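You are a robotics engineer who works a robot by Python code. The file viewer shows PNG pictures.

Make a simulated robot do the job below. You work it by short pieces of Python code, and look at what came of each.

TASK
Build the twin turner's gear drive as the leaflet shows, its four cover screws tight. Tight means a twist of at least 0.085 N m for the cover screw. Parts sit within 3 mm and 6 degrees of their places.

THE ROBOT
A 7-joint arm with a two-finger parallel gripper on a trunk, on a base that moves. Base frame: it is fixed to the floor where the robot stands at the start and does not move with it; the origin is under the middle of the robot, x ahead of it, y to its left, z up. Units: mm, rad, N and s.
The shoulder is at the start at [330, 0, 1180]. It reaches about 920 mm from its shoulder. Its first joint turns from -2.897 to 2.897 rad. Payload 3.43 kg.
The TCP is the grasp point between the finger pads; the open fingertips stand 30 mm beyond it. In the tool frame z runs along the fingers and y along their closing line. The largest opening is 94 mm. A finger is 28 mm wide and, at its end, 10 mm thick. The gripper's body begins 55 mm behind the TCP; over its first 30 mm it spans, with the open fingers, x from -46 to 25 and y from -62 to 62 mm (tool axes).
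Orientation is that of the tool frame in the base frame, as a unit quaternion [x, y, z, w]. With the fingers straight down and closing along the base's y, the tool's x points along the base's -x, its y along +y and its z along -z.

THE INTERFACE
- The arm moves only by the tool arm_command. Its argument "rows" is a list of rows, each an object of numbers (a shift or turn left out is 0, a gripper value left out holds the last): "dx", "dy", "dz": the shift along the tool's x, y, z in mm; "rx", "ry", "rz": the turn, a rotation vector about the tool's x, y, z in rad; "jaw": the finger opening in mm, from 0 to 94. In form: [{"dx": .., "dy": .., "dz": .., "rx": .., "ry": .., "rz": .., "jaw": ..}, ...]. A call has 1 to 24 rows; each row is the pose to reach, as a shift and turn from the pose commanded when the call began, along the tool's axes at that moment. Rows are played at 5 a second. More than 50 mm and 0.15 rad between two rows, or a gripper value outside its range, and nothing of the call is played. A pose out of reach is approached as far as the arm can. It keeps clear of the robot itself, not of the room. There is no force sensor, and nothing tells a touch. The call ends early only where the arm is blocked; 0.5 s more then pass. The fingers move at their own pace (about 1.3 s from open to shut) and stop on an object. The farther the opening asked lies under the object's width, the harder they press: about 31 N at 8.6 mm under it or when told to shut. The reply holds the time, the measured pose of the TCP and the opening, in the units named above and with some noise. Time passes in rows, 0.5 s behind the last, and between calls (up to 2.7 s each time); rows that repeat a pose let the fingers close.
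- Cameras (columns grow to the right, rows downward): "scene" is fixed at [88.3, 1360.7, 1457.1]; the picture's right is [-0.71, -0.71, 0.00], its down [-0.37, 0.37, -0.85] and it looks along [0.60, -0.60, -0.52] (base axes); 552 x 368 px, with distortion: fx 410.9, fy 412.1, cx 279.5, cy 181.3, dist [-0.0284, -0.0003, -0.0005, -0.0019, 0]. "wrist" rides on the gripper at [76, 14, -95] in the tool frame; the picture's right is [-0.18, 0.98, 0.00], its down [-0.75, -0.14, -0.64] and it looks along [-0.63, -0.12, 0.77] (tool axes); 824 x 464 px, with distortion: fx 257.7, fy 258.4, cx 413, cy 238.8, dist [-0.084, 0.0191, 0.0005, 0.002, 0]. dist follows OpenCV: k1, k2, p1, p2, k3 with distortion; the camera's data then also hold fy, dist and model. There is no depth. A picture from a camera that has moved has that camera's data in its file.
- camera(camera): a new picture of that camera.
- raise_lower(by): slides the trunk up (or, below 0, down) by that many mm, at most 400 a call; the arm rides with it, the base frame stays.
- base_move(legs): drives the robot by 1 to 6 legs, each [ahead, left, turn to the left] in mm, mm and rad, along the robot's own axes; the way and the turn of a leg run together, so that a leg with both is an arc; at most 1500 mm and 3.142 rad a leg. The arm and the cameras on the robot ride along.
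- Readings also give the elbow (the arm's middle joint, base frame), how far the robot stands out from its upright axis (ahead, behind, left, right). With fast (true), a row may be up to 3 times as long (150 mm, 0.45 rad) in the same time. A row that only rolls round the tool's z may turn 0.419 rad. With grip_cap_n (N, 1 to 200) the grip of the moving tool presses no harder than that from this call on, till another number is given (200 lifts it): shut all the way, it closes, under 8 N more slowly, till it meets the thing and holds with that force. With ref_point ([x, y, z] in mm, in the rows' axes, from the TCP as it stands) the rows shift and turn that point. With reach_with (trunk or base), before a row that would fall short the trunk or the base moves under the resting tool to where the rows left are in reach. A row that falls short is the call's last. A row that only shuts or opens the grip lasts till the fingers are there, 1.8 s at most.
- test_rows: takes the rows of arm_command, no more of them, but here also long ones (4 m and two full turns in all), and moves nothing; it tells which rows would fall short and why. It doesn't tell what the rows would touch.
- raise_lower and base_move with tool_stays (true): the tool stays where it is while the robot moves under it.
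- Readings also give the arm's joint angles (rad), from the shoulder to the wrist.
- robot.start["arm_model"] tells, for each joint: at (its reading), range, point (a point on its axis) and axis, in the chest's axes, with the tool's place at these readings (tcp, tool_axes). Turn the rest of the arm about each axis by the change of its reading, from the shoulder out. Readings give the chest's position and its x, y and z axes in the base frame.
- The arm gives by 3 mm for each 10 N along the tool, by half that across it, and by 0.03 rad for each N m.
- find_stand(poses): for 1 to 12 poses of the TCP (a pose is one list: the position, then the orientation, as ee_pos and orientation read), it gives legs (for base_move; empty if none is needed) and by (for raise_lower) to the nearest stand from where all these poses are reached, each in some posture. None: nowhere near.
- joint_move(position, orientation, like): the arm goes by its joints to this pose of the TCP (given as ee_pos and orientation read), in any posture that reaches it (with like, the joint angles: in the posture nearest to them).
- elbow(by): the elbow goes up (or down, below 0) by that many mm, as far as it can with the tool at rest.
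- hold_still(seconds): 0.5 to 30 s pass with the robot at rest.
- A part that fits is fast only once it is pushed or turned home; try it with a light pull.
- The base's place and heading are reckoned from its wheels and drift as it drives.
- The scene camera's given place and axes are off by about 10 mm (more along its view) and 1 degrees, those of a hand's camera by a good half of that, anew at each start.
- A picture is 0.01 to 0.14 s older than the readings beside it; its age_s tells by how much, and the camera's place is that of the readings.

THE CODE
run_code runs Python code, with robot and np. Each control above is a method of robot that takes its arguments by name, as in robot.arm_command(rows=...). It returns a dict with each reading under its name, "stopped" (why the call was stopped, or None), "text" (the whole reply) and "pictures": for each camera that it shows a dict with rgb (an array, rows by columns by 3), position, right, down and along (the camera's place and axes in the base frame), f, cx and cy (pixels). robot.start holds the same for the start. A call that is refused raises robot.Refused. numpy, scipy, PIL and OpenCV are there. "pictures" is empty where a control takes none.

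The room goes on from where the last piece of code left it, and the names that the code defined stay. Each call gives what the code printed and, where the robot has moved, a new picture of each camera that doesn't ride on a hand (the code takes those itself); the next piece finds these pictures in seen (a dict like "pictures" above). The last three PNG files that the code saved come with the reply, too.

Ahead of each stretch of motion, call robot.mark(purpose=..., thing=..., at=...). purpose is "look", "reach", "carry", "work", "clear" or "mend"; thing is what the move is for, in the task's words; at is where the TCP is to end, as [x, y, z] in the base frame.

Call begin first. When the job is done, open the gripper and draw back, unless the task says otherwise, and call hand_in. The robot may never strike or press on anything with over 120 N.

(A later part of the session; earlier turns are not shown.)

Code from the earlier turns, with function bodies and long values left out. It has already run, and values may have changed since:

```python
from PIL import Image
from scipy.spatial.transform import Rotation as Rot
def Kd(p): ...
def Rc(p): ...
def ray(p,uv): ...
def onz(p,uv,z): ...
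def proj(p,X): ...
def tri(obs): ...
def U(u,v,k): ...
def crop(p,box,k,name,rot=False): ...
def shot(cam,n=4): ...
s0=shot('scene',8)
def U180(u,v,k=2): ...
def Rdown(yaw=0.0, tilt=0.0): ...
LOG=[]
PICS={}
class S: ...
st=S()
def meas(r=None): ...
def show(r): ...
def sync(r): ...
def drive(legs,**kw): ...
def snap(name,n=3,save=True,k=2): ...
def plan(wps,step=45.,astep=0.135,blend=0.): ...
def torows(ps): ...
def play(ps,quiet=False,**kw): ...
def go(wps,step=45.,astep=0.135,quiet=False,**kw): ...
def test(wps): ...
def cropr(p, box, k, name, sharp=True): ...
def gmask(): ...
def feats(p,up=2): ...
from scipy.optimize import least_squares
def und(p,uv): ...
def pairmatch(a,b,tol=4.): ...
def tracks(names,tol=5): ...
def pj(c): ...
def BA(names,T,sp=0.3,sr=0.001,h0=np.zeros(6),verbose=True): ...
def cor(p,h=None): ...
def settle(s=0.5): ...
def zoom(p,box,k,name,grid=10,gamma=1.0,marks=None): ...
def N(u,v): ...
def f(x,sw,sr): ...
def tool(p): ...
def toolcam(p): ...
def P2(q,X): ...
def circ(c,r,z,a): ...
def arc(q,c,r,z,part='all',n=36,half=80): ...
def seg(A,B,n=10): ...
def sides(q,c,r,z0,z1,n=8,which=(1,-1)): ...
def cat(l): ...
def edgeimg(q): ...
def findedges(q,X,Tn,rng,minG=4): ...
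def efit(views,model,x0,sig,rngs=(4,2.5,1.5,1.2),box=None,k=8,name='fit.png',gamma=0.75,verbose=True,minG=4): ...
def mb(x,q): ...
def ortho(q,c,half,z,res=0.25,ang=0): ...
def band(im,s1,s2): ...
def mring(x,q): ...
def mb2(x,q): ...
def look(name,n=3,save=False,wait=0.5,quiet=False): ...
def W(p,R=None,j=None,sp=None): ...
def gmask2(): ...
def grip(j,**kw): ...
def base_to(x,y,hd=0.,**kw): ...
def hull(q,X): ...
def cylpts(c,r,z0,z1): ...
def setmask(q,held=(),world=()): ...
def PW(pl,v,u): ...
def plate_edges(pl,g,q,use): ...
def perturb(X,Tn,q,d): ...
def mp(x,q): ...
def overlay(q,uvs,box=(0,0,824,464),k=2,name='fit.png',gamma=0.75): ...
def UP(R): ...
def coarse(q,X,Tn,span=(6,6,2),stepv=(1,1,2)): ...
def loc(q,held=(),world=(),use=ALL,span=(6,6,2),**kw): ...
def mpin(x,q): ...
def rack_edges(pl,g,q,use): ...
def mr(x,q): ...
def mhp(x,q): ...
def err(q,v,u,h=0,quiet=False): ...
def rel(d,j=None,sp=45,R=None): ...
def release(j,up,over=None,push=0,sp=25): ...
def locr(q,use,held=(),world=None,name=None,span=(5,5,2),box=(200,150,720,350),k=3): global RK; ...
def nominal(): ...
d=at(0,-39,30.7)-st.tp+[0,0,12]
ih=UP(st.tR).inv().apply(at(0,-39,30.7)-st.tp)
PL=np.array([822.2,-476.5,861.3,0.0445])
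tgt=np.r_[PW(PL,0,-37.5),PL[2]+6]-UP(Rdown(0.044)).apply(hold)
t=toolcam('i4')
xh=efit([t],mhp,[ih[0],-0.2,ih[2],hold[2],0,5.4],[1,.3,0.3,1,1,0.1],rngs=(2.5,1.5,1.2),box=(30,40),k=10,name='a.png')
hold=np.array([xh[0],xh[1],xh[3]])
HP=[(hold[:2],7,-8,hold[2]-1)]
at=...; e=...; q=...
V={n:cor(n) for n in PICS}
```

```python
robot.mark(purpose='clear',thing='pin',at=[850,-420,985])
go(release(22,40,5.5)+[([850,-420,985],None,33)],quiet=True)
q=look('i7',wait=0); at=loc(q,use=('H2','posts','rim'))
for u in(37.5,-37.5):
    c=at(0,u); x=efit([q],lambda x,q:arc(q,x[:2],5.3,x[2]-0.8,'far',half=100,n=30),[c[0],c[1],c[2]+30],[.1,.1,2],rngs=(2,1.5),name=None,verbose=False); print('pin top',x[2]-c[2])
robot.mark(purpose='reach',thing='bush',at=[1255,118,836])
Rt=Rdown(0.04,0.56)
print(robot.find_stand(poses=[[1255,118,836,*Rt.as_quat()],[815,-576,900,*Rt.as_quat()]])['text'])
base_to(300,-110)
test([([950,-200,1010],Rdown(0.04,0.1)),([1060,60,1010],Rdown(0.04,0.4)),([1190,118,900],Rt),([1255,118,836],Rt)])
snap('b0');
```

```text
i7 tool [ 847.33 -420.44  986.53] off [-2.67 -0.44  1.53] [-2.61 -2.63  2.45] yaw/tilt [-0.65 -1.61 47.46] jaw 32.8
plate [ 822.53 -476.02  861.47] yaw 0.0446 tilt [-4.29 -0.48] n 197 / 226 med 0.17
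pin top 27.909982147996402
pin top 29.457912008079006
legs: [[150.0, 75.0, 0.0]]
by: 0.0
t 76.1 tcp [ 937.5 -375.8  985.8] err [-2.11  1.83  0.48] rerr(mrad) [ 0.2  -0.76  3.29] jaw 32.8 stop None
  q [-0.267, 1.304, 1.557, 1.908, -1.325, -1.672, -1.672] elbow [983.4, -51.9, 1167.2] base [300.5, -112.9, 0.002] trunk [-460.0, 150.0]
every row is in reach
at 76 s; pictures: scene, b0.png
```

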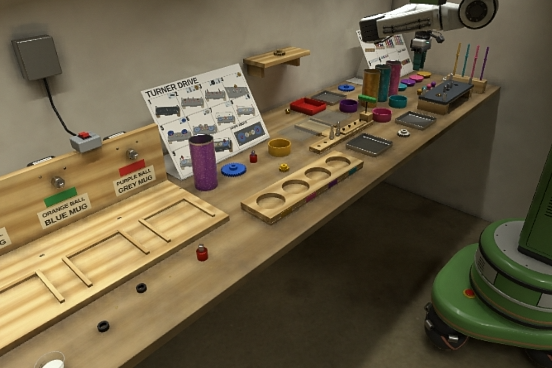

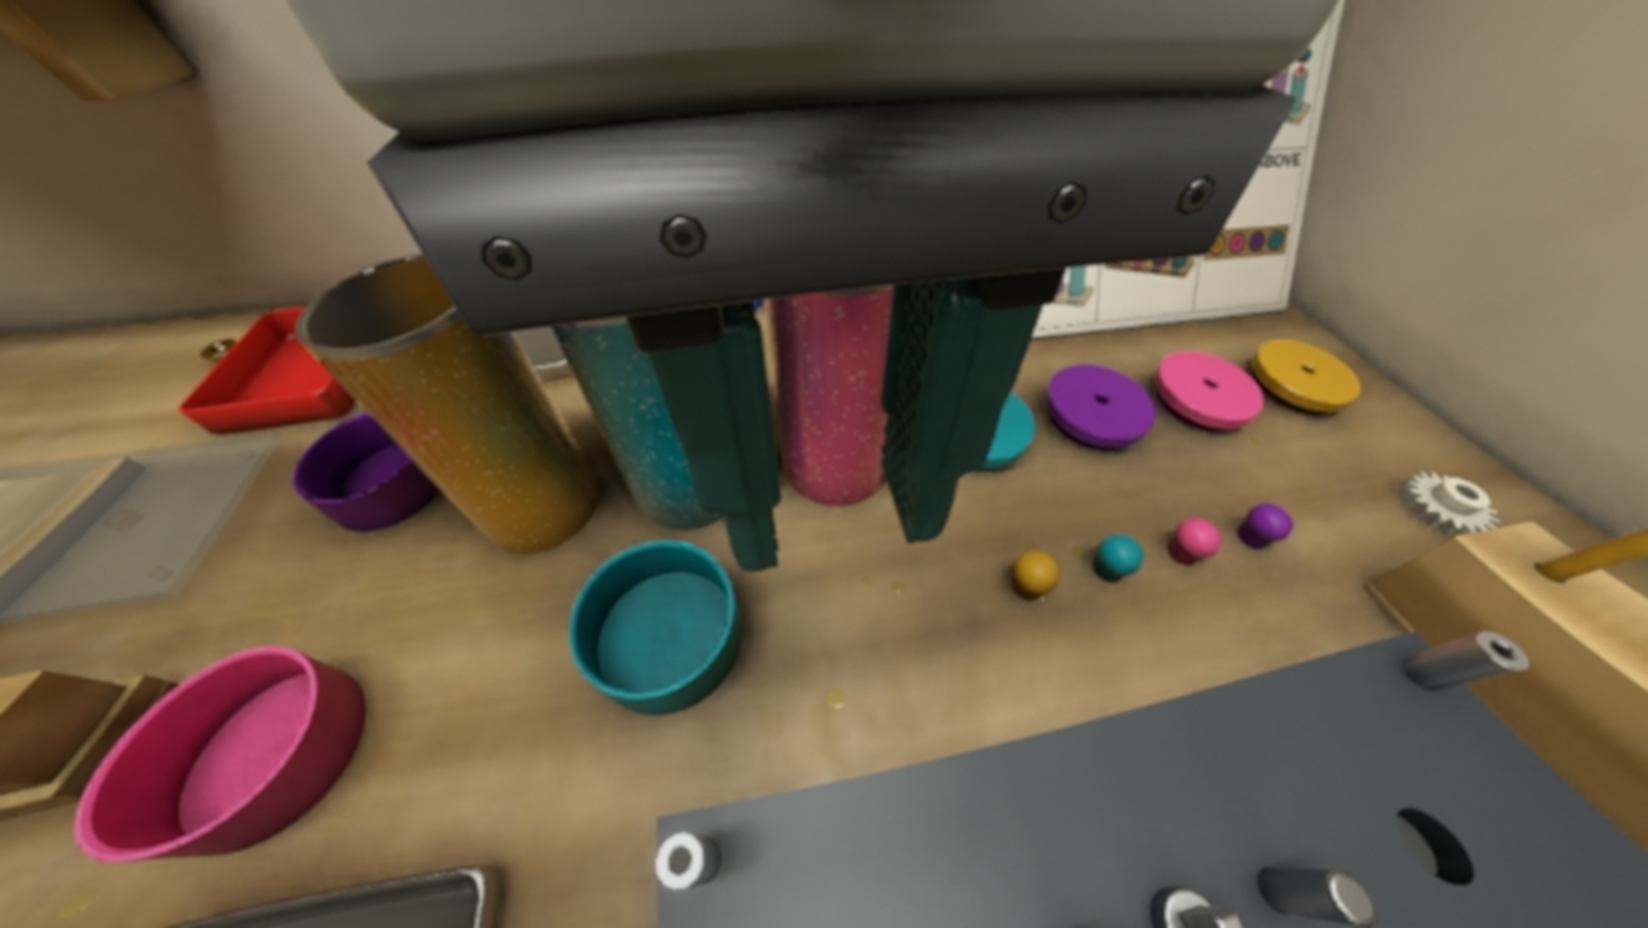

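```python
for l in([('r1',(1205,300)),('r4',(1113,297)),('c1',(1535,308))],[('r1',(1335,415)),('r4',(1205,400)),('c2',(1124,476))]): print('key end',tri([(V[p],U180(*uv)) for p,uv in l]))
go([([940,-150,1005],Rdown(0.04,0.0)),([1040,50,995],Rdown(0.04,0.35))],quiet=True); look('b1',save=False,wait=0)
go([([1160,112,900],Rt)]); q=look('b2',save=True)
s=shot('scene',3); crop(s,(240,20,420,130),8,'a.png')
```

```text
key end (array([979.44,   1.08, 918.4 ]), [1.4, 1.0, 0.4])
key end (array([912.76,  -3.18, 916.98]), [0.2, 0.4, 0.3])
b1 tool [1034.6    48.59  994.3 ] off [-5.4  -1.41 -0.7 ] [-1.81  4.18  2.23] yaw/tilt [   5.68 -345.74   42.1 ] jaw 32.8
t 80.7 tcp [1155.8  113.   899.9] err [-4.2  1.  -0.1] rerr(mrad) [-0.44  5.04 -2.65] jaw 32.8 stop None
  q [-1.349, 1.204, 1.663, 1.571, -1.014, -0.956, -0.36] elbow [743.4, 217.7, 1130.1] base [300.7, -113.0, 0.002] trunk [-460.0, 150.0]
b2 tool [1154.93  112.58  901.04] off [-5.07  0.58  1.04] [ 2.13  4.56 -0.99] yaw/tilt [  13.09 -555.42   37.35] jaw 32.8
at 81 s; pictures: scene, b2.png, a.png
```

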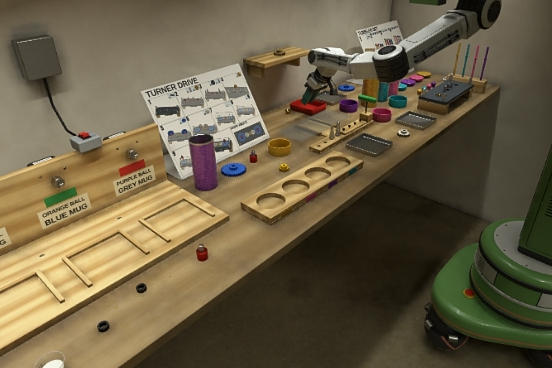

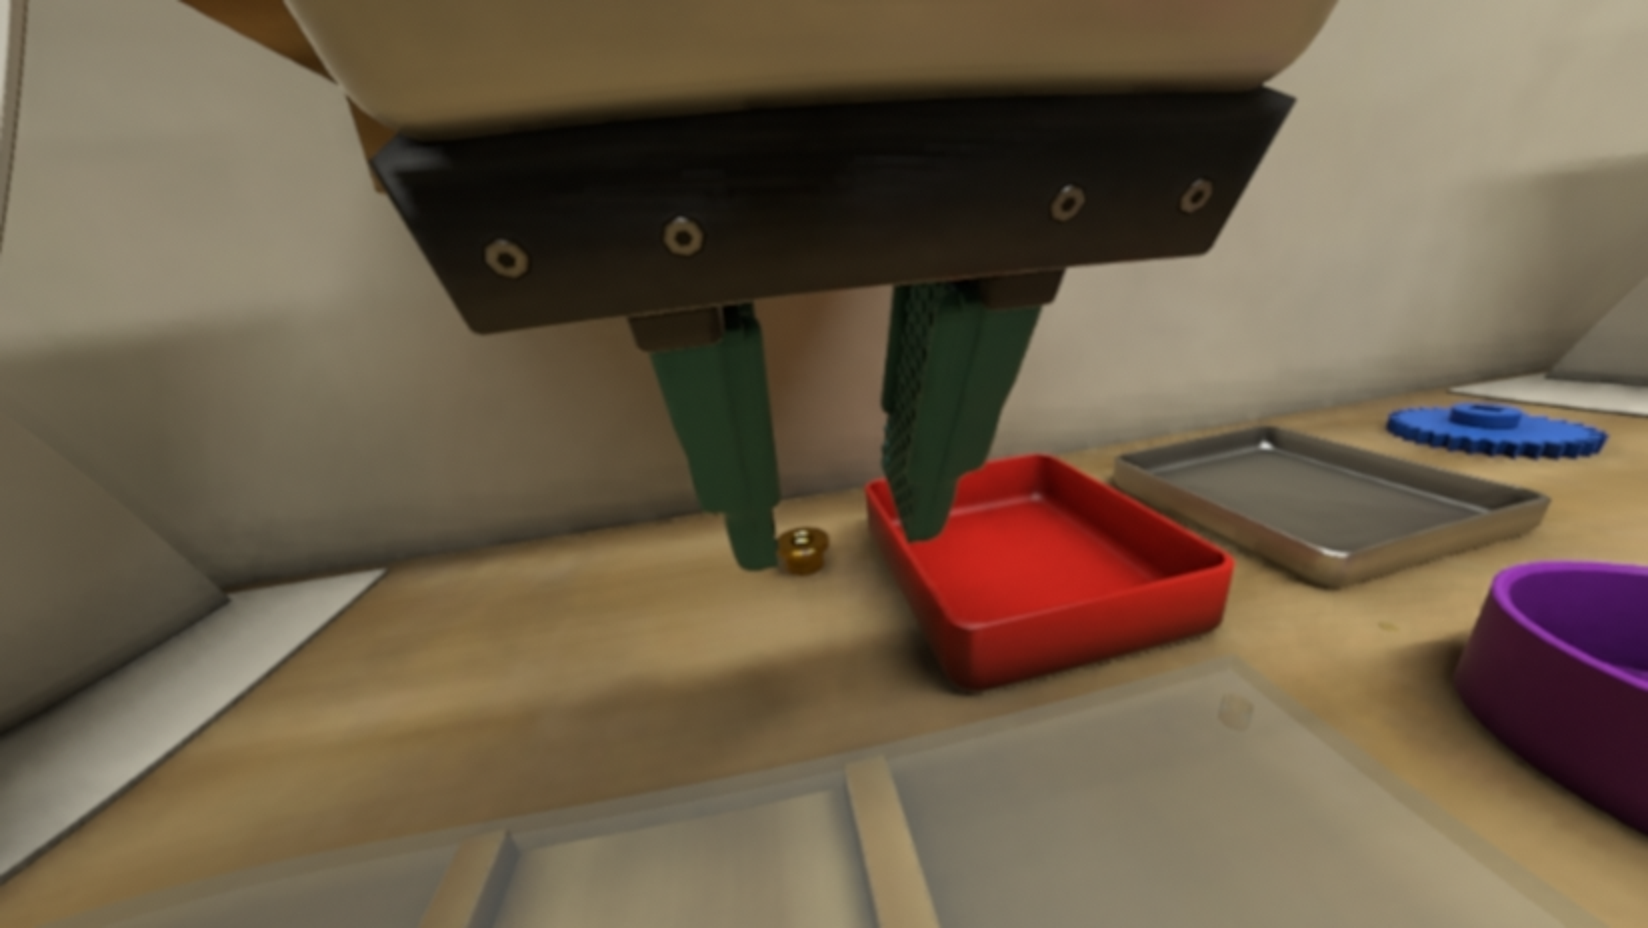

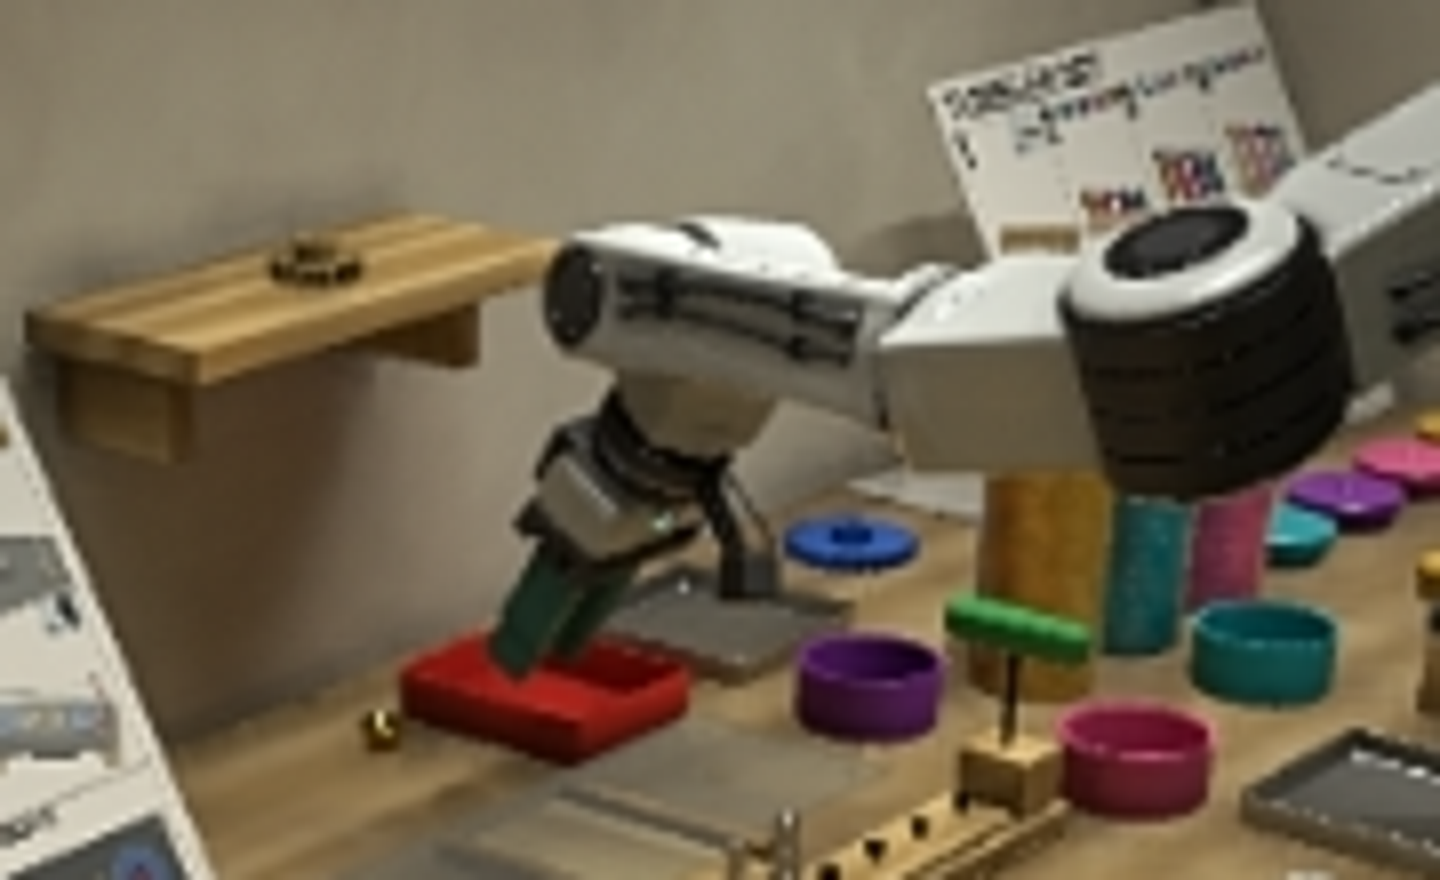

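```python
AM=robot.start['arm_model']
def FK(qs,r=None):
    r=r or st.r; C=np.array(r['chest position']); A=np.array(r['chest axes']).T
    R=Rot.identity(); t=np.zeros(3); P=[];Ax=[]
    for i in range(7):
        p=R.apply(AM['point'][i])+t; a=R.apply(AM['axis'][i]); P.append(C+A@p); Ax.append(A@a)
        D=Rot.from_rotvec(a*(qs[i]-AM['at'][i])); R=D*R; t=D.apply(t-p)+p
    return np.array(P),np.array(Ax),C+A@(R.apply(AM['tcp'])+t),Rot.from_matrix(A)*R*Rot.from_matrix(np.array(AM['tool_axes']).T)
def IK(p,R,q0=None):
    q0=np.array(st.r['joint angles'] if q0 is None else q0)
    f=lambda q:(lambda o:np.r_[o[2]-p,300*(o[3]*R.inv()).as_rotvec(),3*(q-q0)])(FK(q))
    return least_squares(f,q0).x
P,Ax,tp,_=FK(st.r['joint angles']); print(P[5],Ax[5],tp)
b1=cor('b1');b2=cor('b2')
X=onz(b2,U180(803,538),816); print(X)
xb=efit([b2],mb2,[X[0],X[1],816,3.7,8.5,800],[5,5,0.01,.3,.3,.3],rngs=(3,2,1.5),box=(35,25),k=12,name='a.png')
print('tray',[onz(b2,U180(*uv),z) for uv,z in[((866,488),828),((950,622),828),((868,526),800),((950,680),800)]])
qg=IK([xb[0]-18,xb[1],836],Rt); P,Ax,_,_=FK(qg); print(qg,P[5],Ax[5],'ends',P[5]+100*Ax[5],P[5]-100*Ax[5])
Image.fromarray(PICS['b1']['rgb']).rotate(180).resize((1648,928),Image.BICUBIC).save('b.png')
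```

```text
[1048.27  108.9  1074.  ] [-0.26 -0.95 -0.19] [1156.73  113.39  900.09]
[1269.12  120.02  816.  ]
fit [1268.17  121.07  816.      3.74    8.48  800.41] sd [0.25 0.12 0.01 0.25 0.23 0.21] med px 0.17 n 41 / 46
tray [array([1291.33,   82.89,  828.  ]), array([1174.94,   78.62,  828.  ]), array([1301.67,   81.71,  800.  ]), array([1178.72,   77.46,  800.  ])]
[-1.05  1.12  1.58  1.05 -1.11 -0.79 -0.12] [1141.29  116.69 1009.69] [-0.06 -1.   -0.06] ends [1135.33   17.06 1003.45] [1147.25  216.32 1015.94]
at 81 s; pictures: a.png, b.png
```

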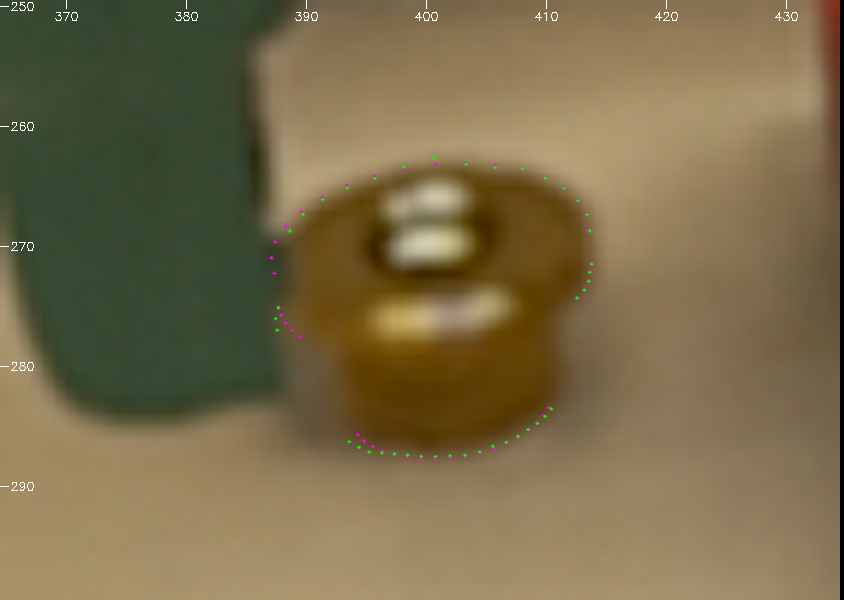

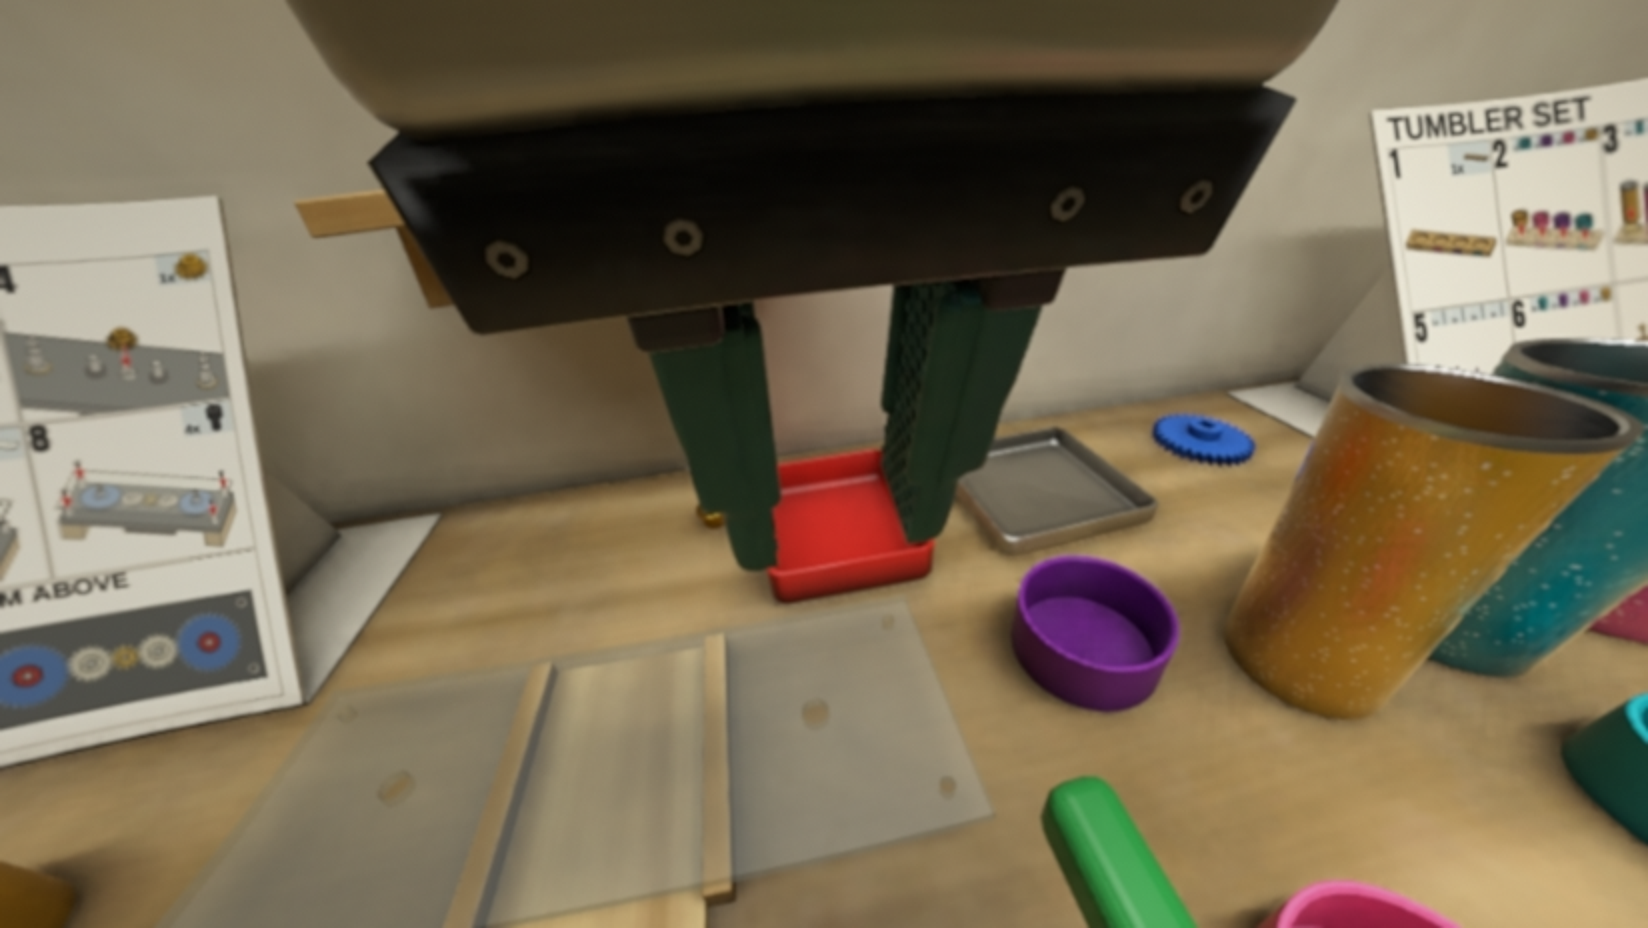

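```python
go([W([1236,120,860],Rt,35,30)]); q=look('b3',save=False)
b3=cor('b3'); setmask(b3); setmask(b2)
for i,v in enumerate((b2,b3)): v['i']=i
def mb3(x,q): return perturb(*cat([arc(q,x[:2],13,x[2]-.3,'far',half=100),arc(q,x[:2],13,x[2]-3.7,(60,85),n=72),arc(q,x[:2],13,x[2]-3.7,(-85,-60),n=72),arc(q,x[:2],8.5,x[2]-15.6,'near',half=70),sides(q,x[:2],9,x[2]-14,x[2]-9,n=3)]),q,np.r_[x[3+3*q['i']:6+3*q['i']],0,0,0])
X=onz(b3,P2(b3,np.array([xb[0],xb[1],816.])),816)
d=coarse(b3,*mb3(np.r_[xb[:2],816,np.zeros(6)],b3),span=(8,4,0),stepv=(.5,.5,1)); print(d)
x=efit([b2,b3],mb3,[xb[0]+d[0],xb[1]+d[1],816]+[0]*6,[5,5,1.0]+[.7]*6,rngs=(2.5,2,1.5),box=(45,35),k=9)
print('rel',x[:3]+x[6:9]-st.tp)
s=shot('scene',3); crop(s,(230,20,410,130),8,'a.png')
```

```text
t 83.5 tcp [1237.3  120.3  859.8] err [-3.77  0.88  0.84] rerr(mrad) [-1.    5.15  5.97] jaw 34.7 stop None
  q [-1.105, 1.157, 1.604, 1.159, -1.101, -0.827, -0.187] elbow [813.8, 175.0, 1116.8] base [300.7, -112.9, 0.002] trunk [-460.0, 150.0]
b3 tool [1236.53  119.26  859.08] off [-4.54 -0.17  0.11] [-2.65  3.25  5.46] yaw/tilt [   8.34 -561.12   46.58] jaw 34.7
[-2.  -0.5  0. ]
fit [1266.97  120.76  816.33    0.26    0.23    0.35   -0.24   -0.23   -0.19] sd [0.77 0.5  0.52 0.62 0.5  0.52 0.62 0.5  0.49] med px 0.11 n 75 / 104
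rel [ 30.19   1.28 -42.93]
at 84 s; pictures: scene, fit.png, a.png
```

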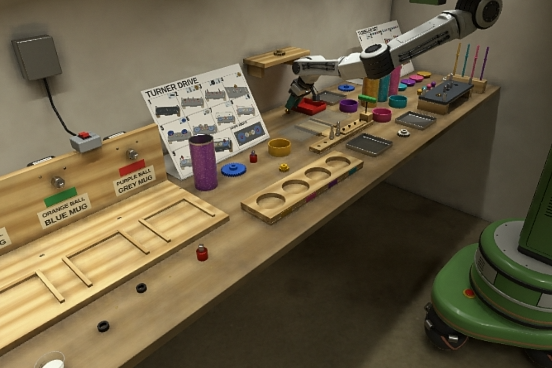

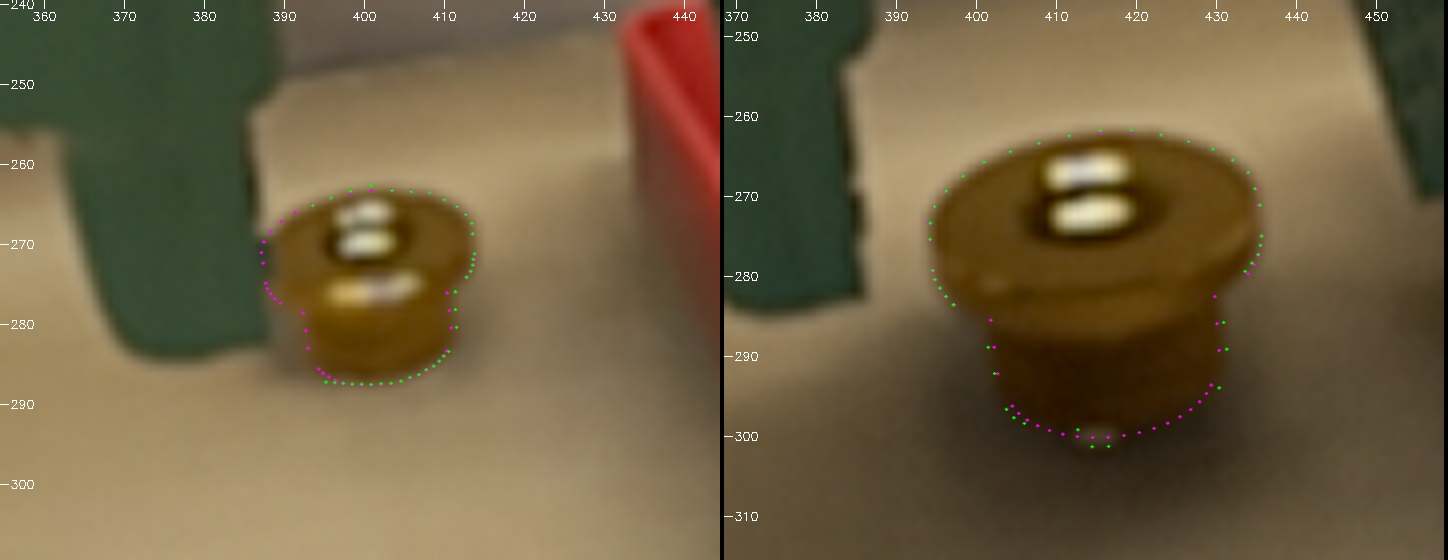

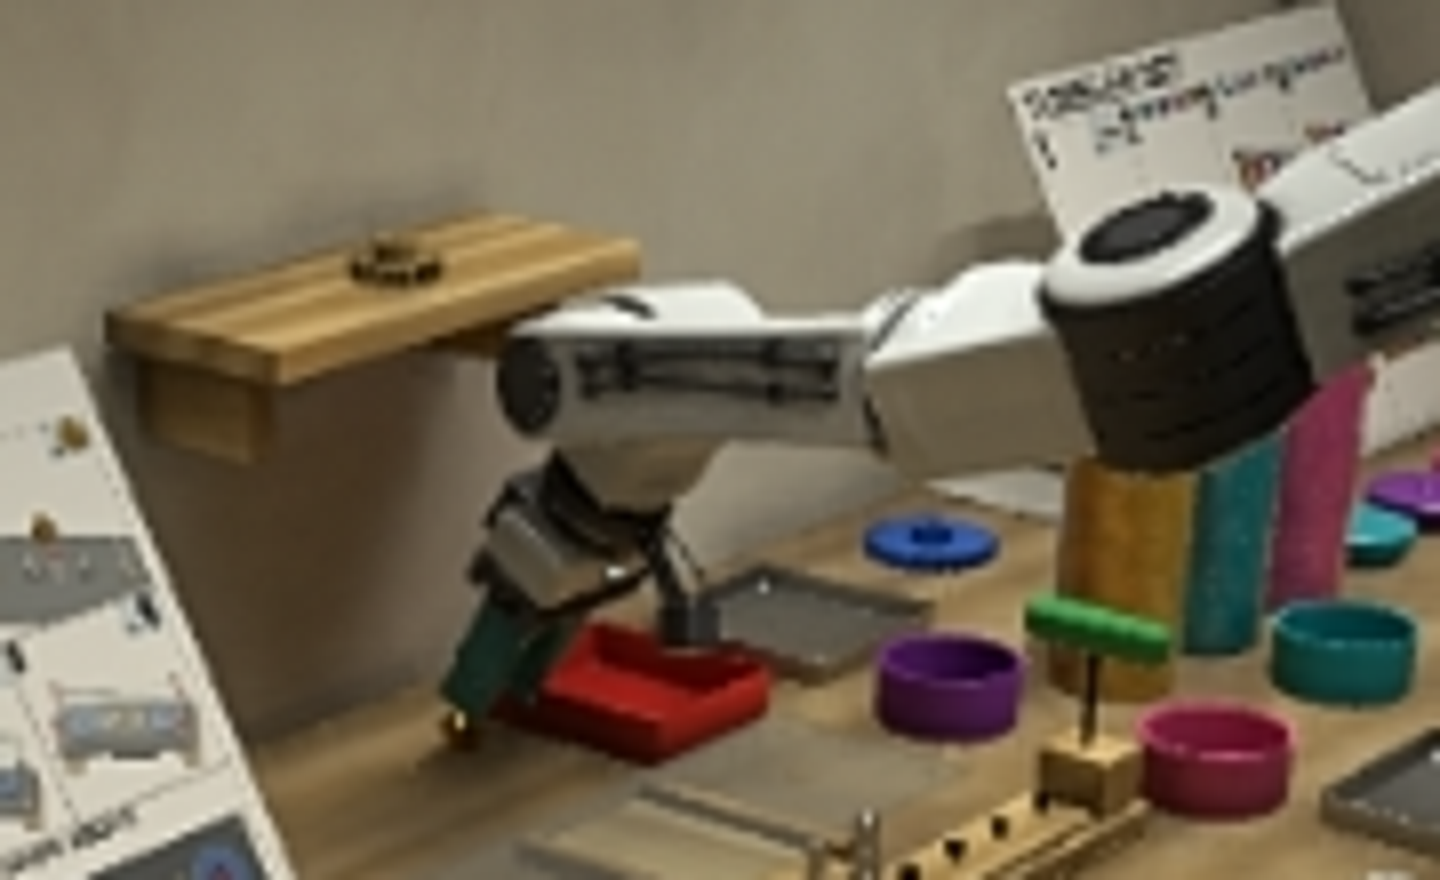

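```python
d=x[:3]+x[6:9]-[0,0,2]-st.tR.apply([7.5,0,25.5])-st.tp; print(d)
go([rel(d*[0.7,1,0.5],sp=12),rel(d,sp=6)],quiet=True)
q=look('b4',wait=0.5); setmask(q); q['i']=0
c=st.tp+st.tR.apply([7.5,0,25.5])+[0,0,2]
x4=efit([q],mb3,[*c]+[0]*3,[2,2,1]+[.001]*3,rngs=(2.5,2,1.5),box=(55,45),k=9,name='a.png'); ih4=st.tR.inv().apply(x4[:3]-[0,0,2]-st.tp); print('flange centre in tool',ih4)
if np.linalg.norm(ih4-[7.5,0,25.5])<2:
    grip(14); q=look('b5',wait=0); zoom('b5',(360,210,470,300),9,'b.png',gamma=0.75)
```

```text
[ 22.97   1.07 -19.35]
b4 tool [1258.58  121.62  840.05] off [-5.47  1.13  0.44] [-2.81  4.33  4.3 ] yaw/tilt [   7.88 -560.03   45.49] jaw 34.7
fit [1267.23  121.99  816.81    0.      0.      0.  ] sd [0.64 0.08 0.29 0.   0.   0.  ] med px 0.20 n 34 / 52
flange centre in tool [ 6.07  0.1  25.99]
t 86.5 tcp [1260.8  122.4  839.3] err [-3.25  1.91 -0.32] rerr(mrad) [-1.    5.15  5.97] jaw 25.9 stop None
  q [-1.018, 1.126, 1.564, 1.0, -1.138, -0.78, -0.096] elbow [833.3, 157.1, 1106.6] base [300.7, -112.9, 0.002] trunk [-460.0, 150.0]
b5 tool [1258.88  121.91  840.56] off [-5.16  1.41  0.94] [-2.83  4.29  4.19] yaw/tilt [   7.83 -560.07   45.4 ] jaw 25.9
at 87 s; pictures: scene, a.png, b.png
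```

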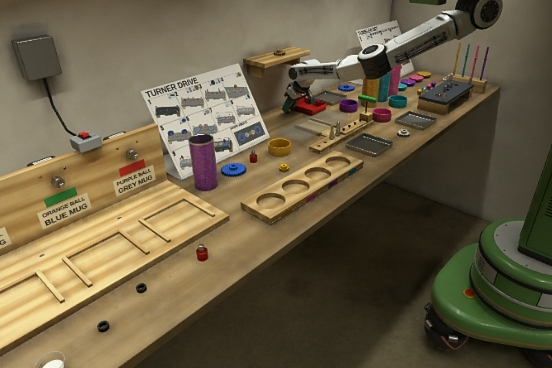

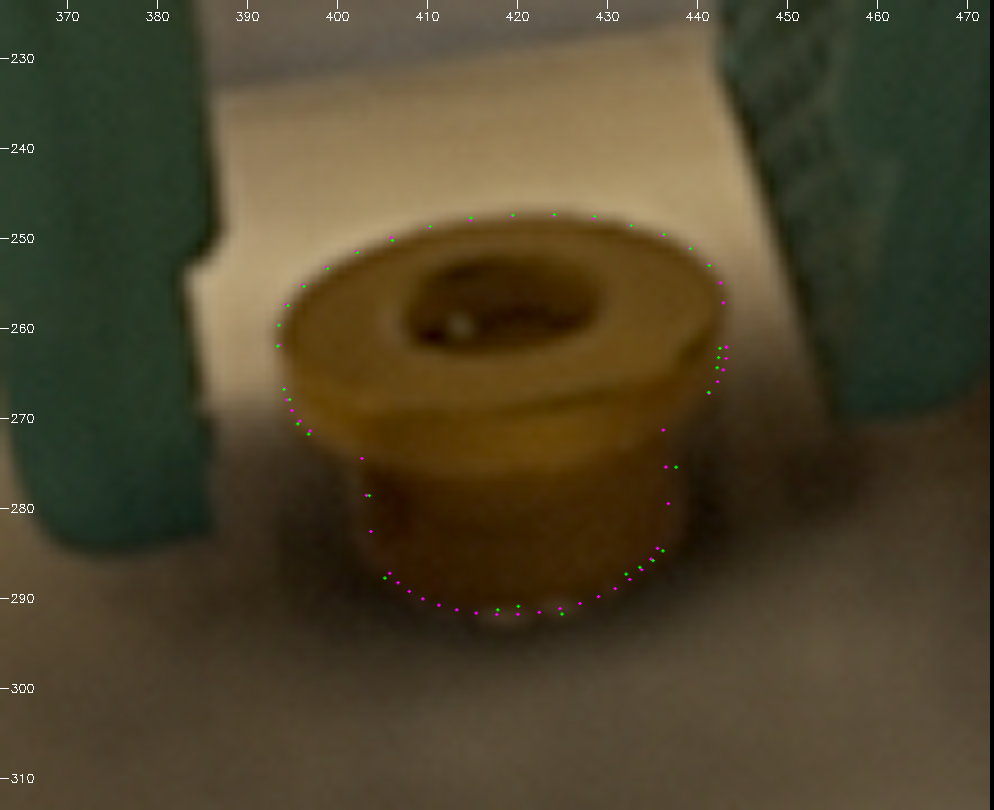

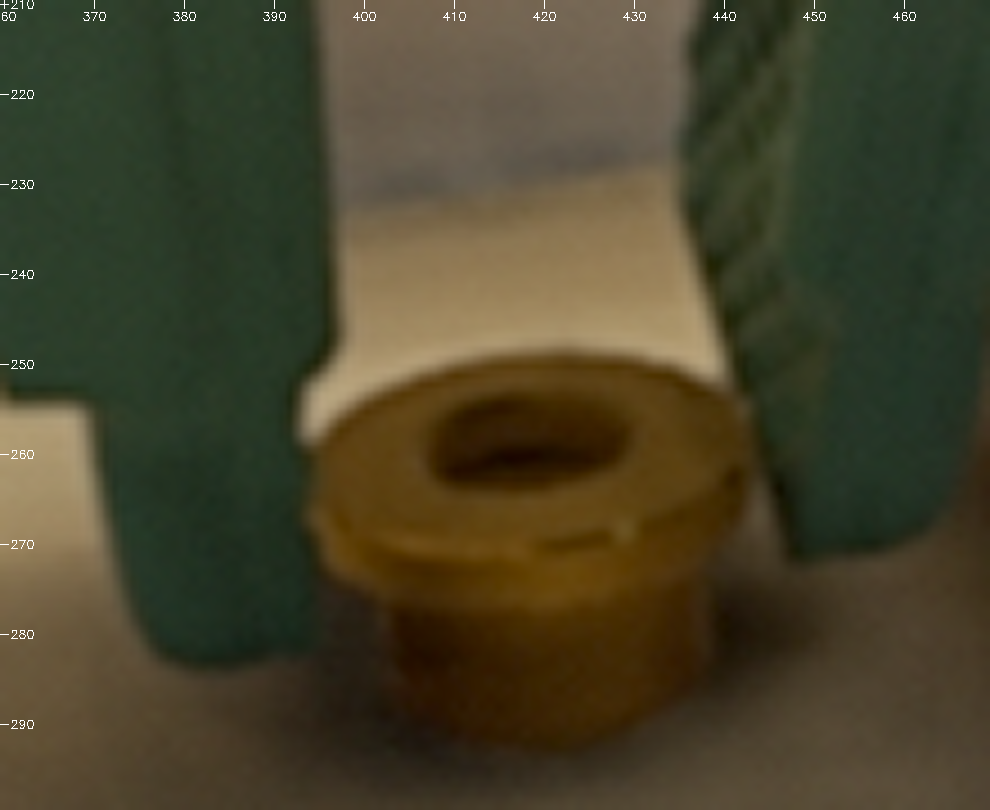

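```python
robot.mark(purpose='carry',thing='bush',at=[820,-576,915])
go([rel([-10,0,15],sp=12),([1160,115,915],None),([1030,60,1000],None)],quiet=True)
q=look('b6',wait=0)
test([([930,-170,1010],None),([860,-480,985],None),([820,-570,930],None)])
go([([930,-170,1010],None),([870,-480,975],None),([835,-560,945],None)]); q=look('b7',save=True)
zoom('b6',(360,210,470,310),9,'b.png',gamma=0.75);
```

```text
b6 tool [1024.77   61.57 1000.35] off [-5.23  1.57  0.35] [-2.11  2.57  6.26] yaw/tilt [   9.08 -561.8    47.22] jaw 25.8
would fall short: row 5, 6, 7, 8, 9, 10, 11, 12, 13, 14, 15, 16, 17 (row 5: the arm would meet the robot's body; short by 28.0 mm and 0.0 rad; another posture of the arm reaches the last pose; with reach_with the robot looks for a place from which the rows are in reach)
t 90.4 tcp [ 955.  -104.6 1007.5] err [120.  455.4  62.5] rerr(mrad) [-1.    5.15  5.97] jaw 25.8 stop None
  q [-1.204, 1.412, 1.702, 2.559, -0.824, -1.532, -1.398] elbow [792.1, 218.9, 1204.7] base [300.7, -112.9, 0.002] trunk [-460.0, 150.0]
b7 tool [ 953.47 -105.33 1006.89] off [118.47 454.67  61.89] [-1.86  4.77  5.25] yaw/tilt [   9.08 -559.61   46.15] jaw 25.8
at 91 s; pictures: scene, b7.png, b.png
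```

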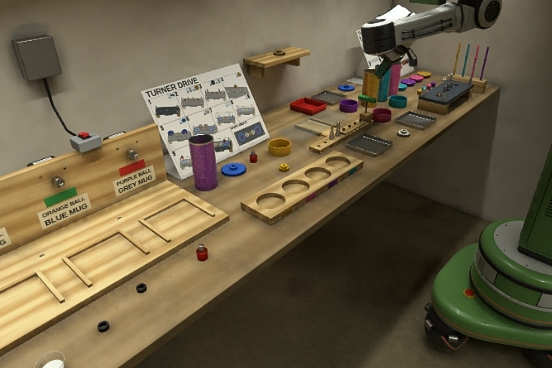

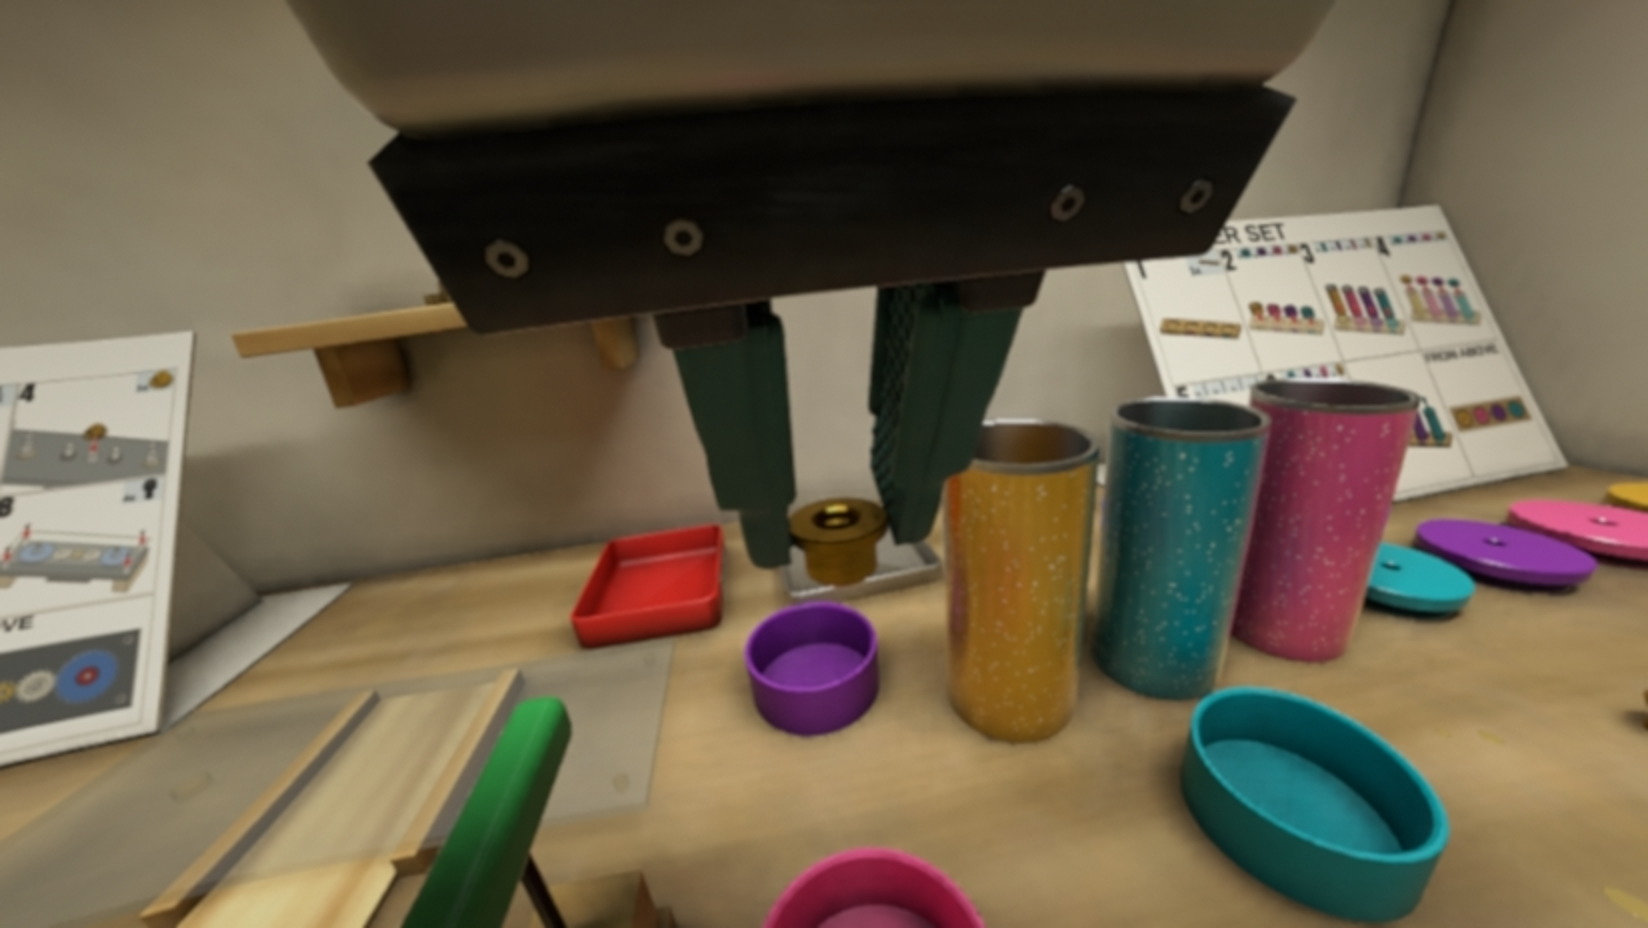

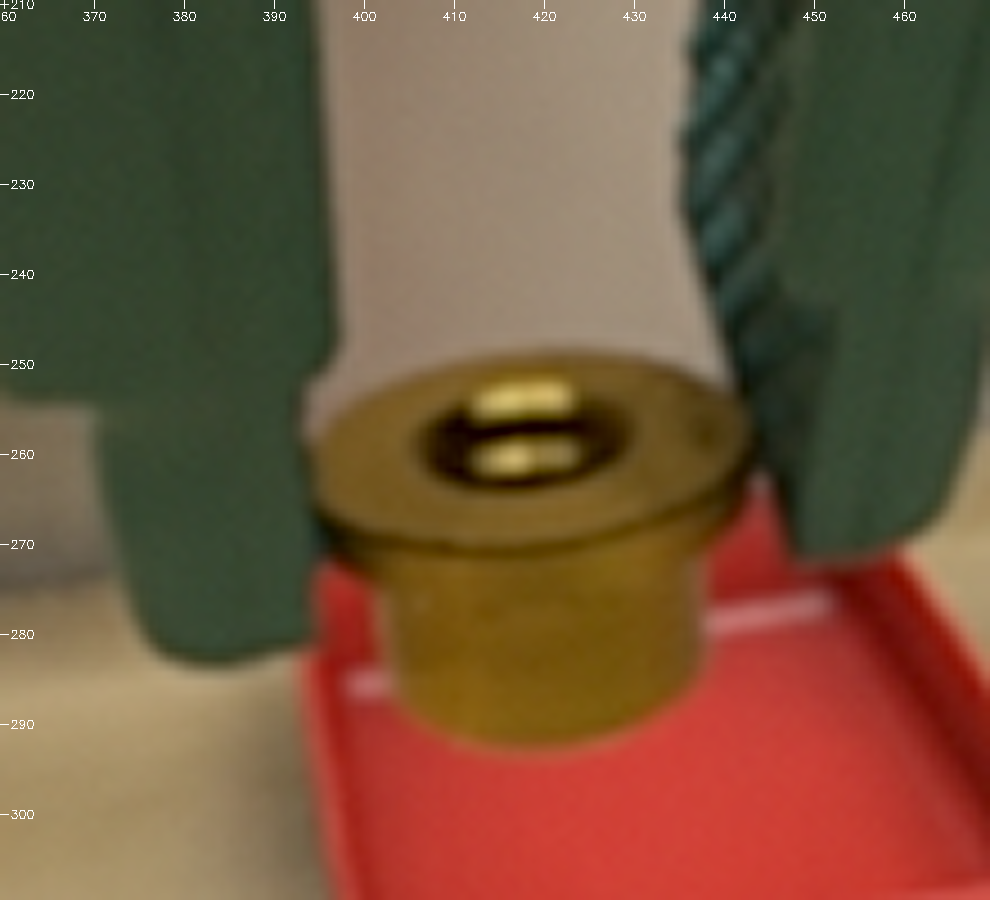

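```python
print(LOG[-1][-400:])
def play(ps,quiet=False,check=True,**kw):
    for i in range(0,len(ps),24):
        c=ps[i:i+24]; rows=torows(c)
        if check:
            tt=robot.test_rows(rows=rows)['text']
            if 'every row is in reach' not in tt: print(tt); raise RuntimeError('not in reach')
        r=robot.arm_command(rows=rows,**kw); st.r=r; LOG.append(r['text'])
        st.p,st.R,st.jaw=c[-1][0].copy(),c[-1][1],c[-1][2]
        if r['stopped'] or 'short' in r['text'] or 'commanded pose is now' in r['text']:
            print('STOPPED',r['text']); show(r); st.p,st.R=meas(r); raise RuntimeError('stopped')
    if not quiet: show(r)
    return r
```

```text
the arm can: row 5 (row 5: the arm would meet the robot's body; short by 27.0 mm and 0.0 rad)
joints allow a turn about the tool's z of: [0.0, -1.745]
trunk travel left (down, up): [-460.0, 150.0]
robot x, y, heading: [300.7, -112.9, 0.002]
stands out: [685.0, 450.0, 396.0, 347.0]
chest position: [628.8, -110.0, 1264.8]
chest axes: [[1.0, 0.0024, -0.0002], [-0.0024, 1.0, 0.0], [0.0002, 0.0, 1.0]]
at 91 s; pictures: none, as the robot has not moved
```

```python
print(LOG[-1][:600])
OP1=np.array([-5.2,1.2,0.4]); OR1=Rot.from_rotvec([-0.002,0.004,0.005])
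sync(st.r); st.R=Rt; st.jaw=14
print(meas()[0],(meas()[1]*Rt.inv()).as_rotvec()*1000)
robot.mark(purpose='mend',thing='bush',at=[825,-200,1007])
base_to(160,-200)
robot.mark(purpose='carry',thing='bush',at=[820,-576,915])
```

```text
time: 90.4
ee_pos: [955.0, -104.6, 1007.5]
orientation: [-0.023, 0.961, 0.005, 0.276]
grip_width: 25.8
joint angles: [-1.204, 1.412, 1.702, 2.559, -0.824, -1.532, -1.398]
elbow: [792.1, 218.9, 1204.7]
out of reach, approached as far as the arm can: row 5 (row 5: the arm would meet the robot's body; short by 27.0 mm and 0.0 rad)
joints allow a turn about the tool's z of: [0.0, -1.745]
trunk travel left (down, up): [-460.0, 150.0]
robot x, y, heading: [300.7, -112.9, 0.002]
stands out: [685.0, 450.0, 396.0, 347.0]
chest position: [628.8, -110.0, 1264.8]
chest axes: [[1.0, 0.0024, -0.0002], [-0.0
[ 955.1 -104.4 1007.5] [-3.11  0.59  6.97]
t 92.7 tcp [ 814.  -193.3 1007.2] err [ 0.61  0.02 -0.97] rerr(mrad) [-1.97 -1.41  5.62] jaw 25.8 stop None
  q [-1.204, 1.41, 1.7, 2.559, -0.822, -1.532, -1.395] elbow [652.1, 130.2, 1203.0] base [154.3, -196.0, 0.003] trunk [-461.0, 149.0]
at 93 s; pictures: scene
```

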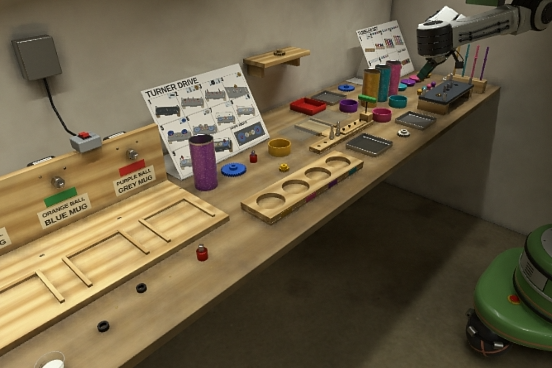

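```python
go([([865,-300,1000],None),([855,-480,975],None),([835,-560,955],None)]); q=look('b8',save=True)
```

```text
t 95.2 tcp [ 838.3 -559.1  955.7] err [3.3 0.9 0.7] rerr(mrad) [-1.97 -1.41  5.62] jaw 25.8 stop None
  q [0.038, 1.229, 1.55, 1.822, -0.693, -1.822, -1.785] elbow [835.6, -249.8, 1138.2] base [157.0, -196.6, -0.001] trunk [-461.0, 149.0]
b8 tool [ 835.19 -560.64  954.24] off [ 0.19 -0.64 -0.76] [-3.25 -1.22  4.99] yaw/tilt [   8.71 -560.97   42.29] jaw 25.8
at 96 s; pictures: scene, b8.png
```

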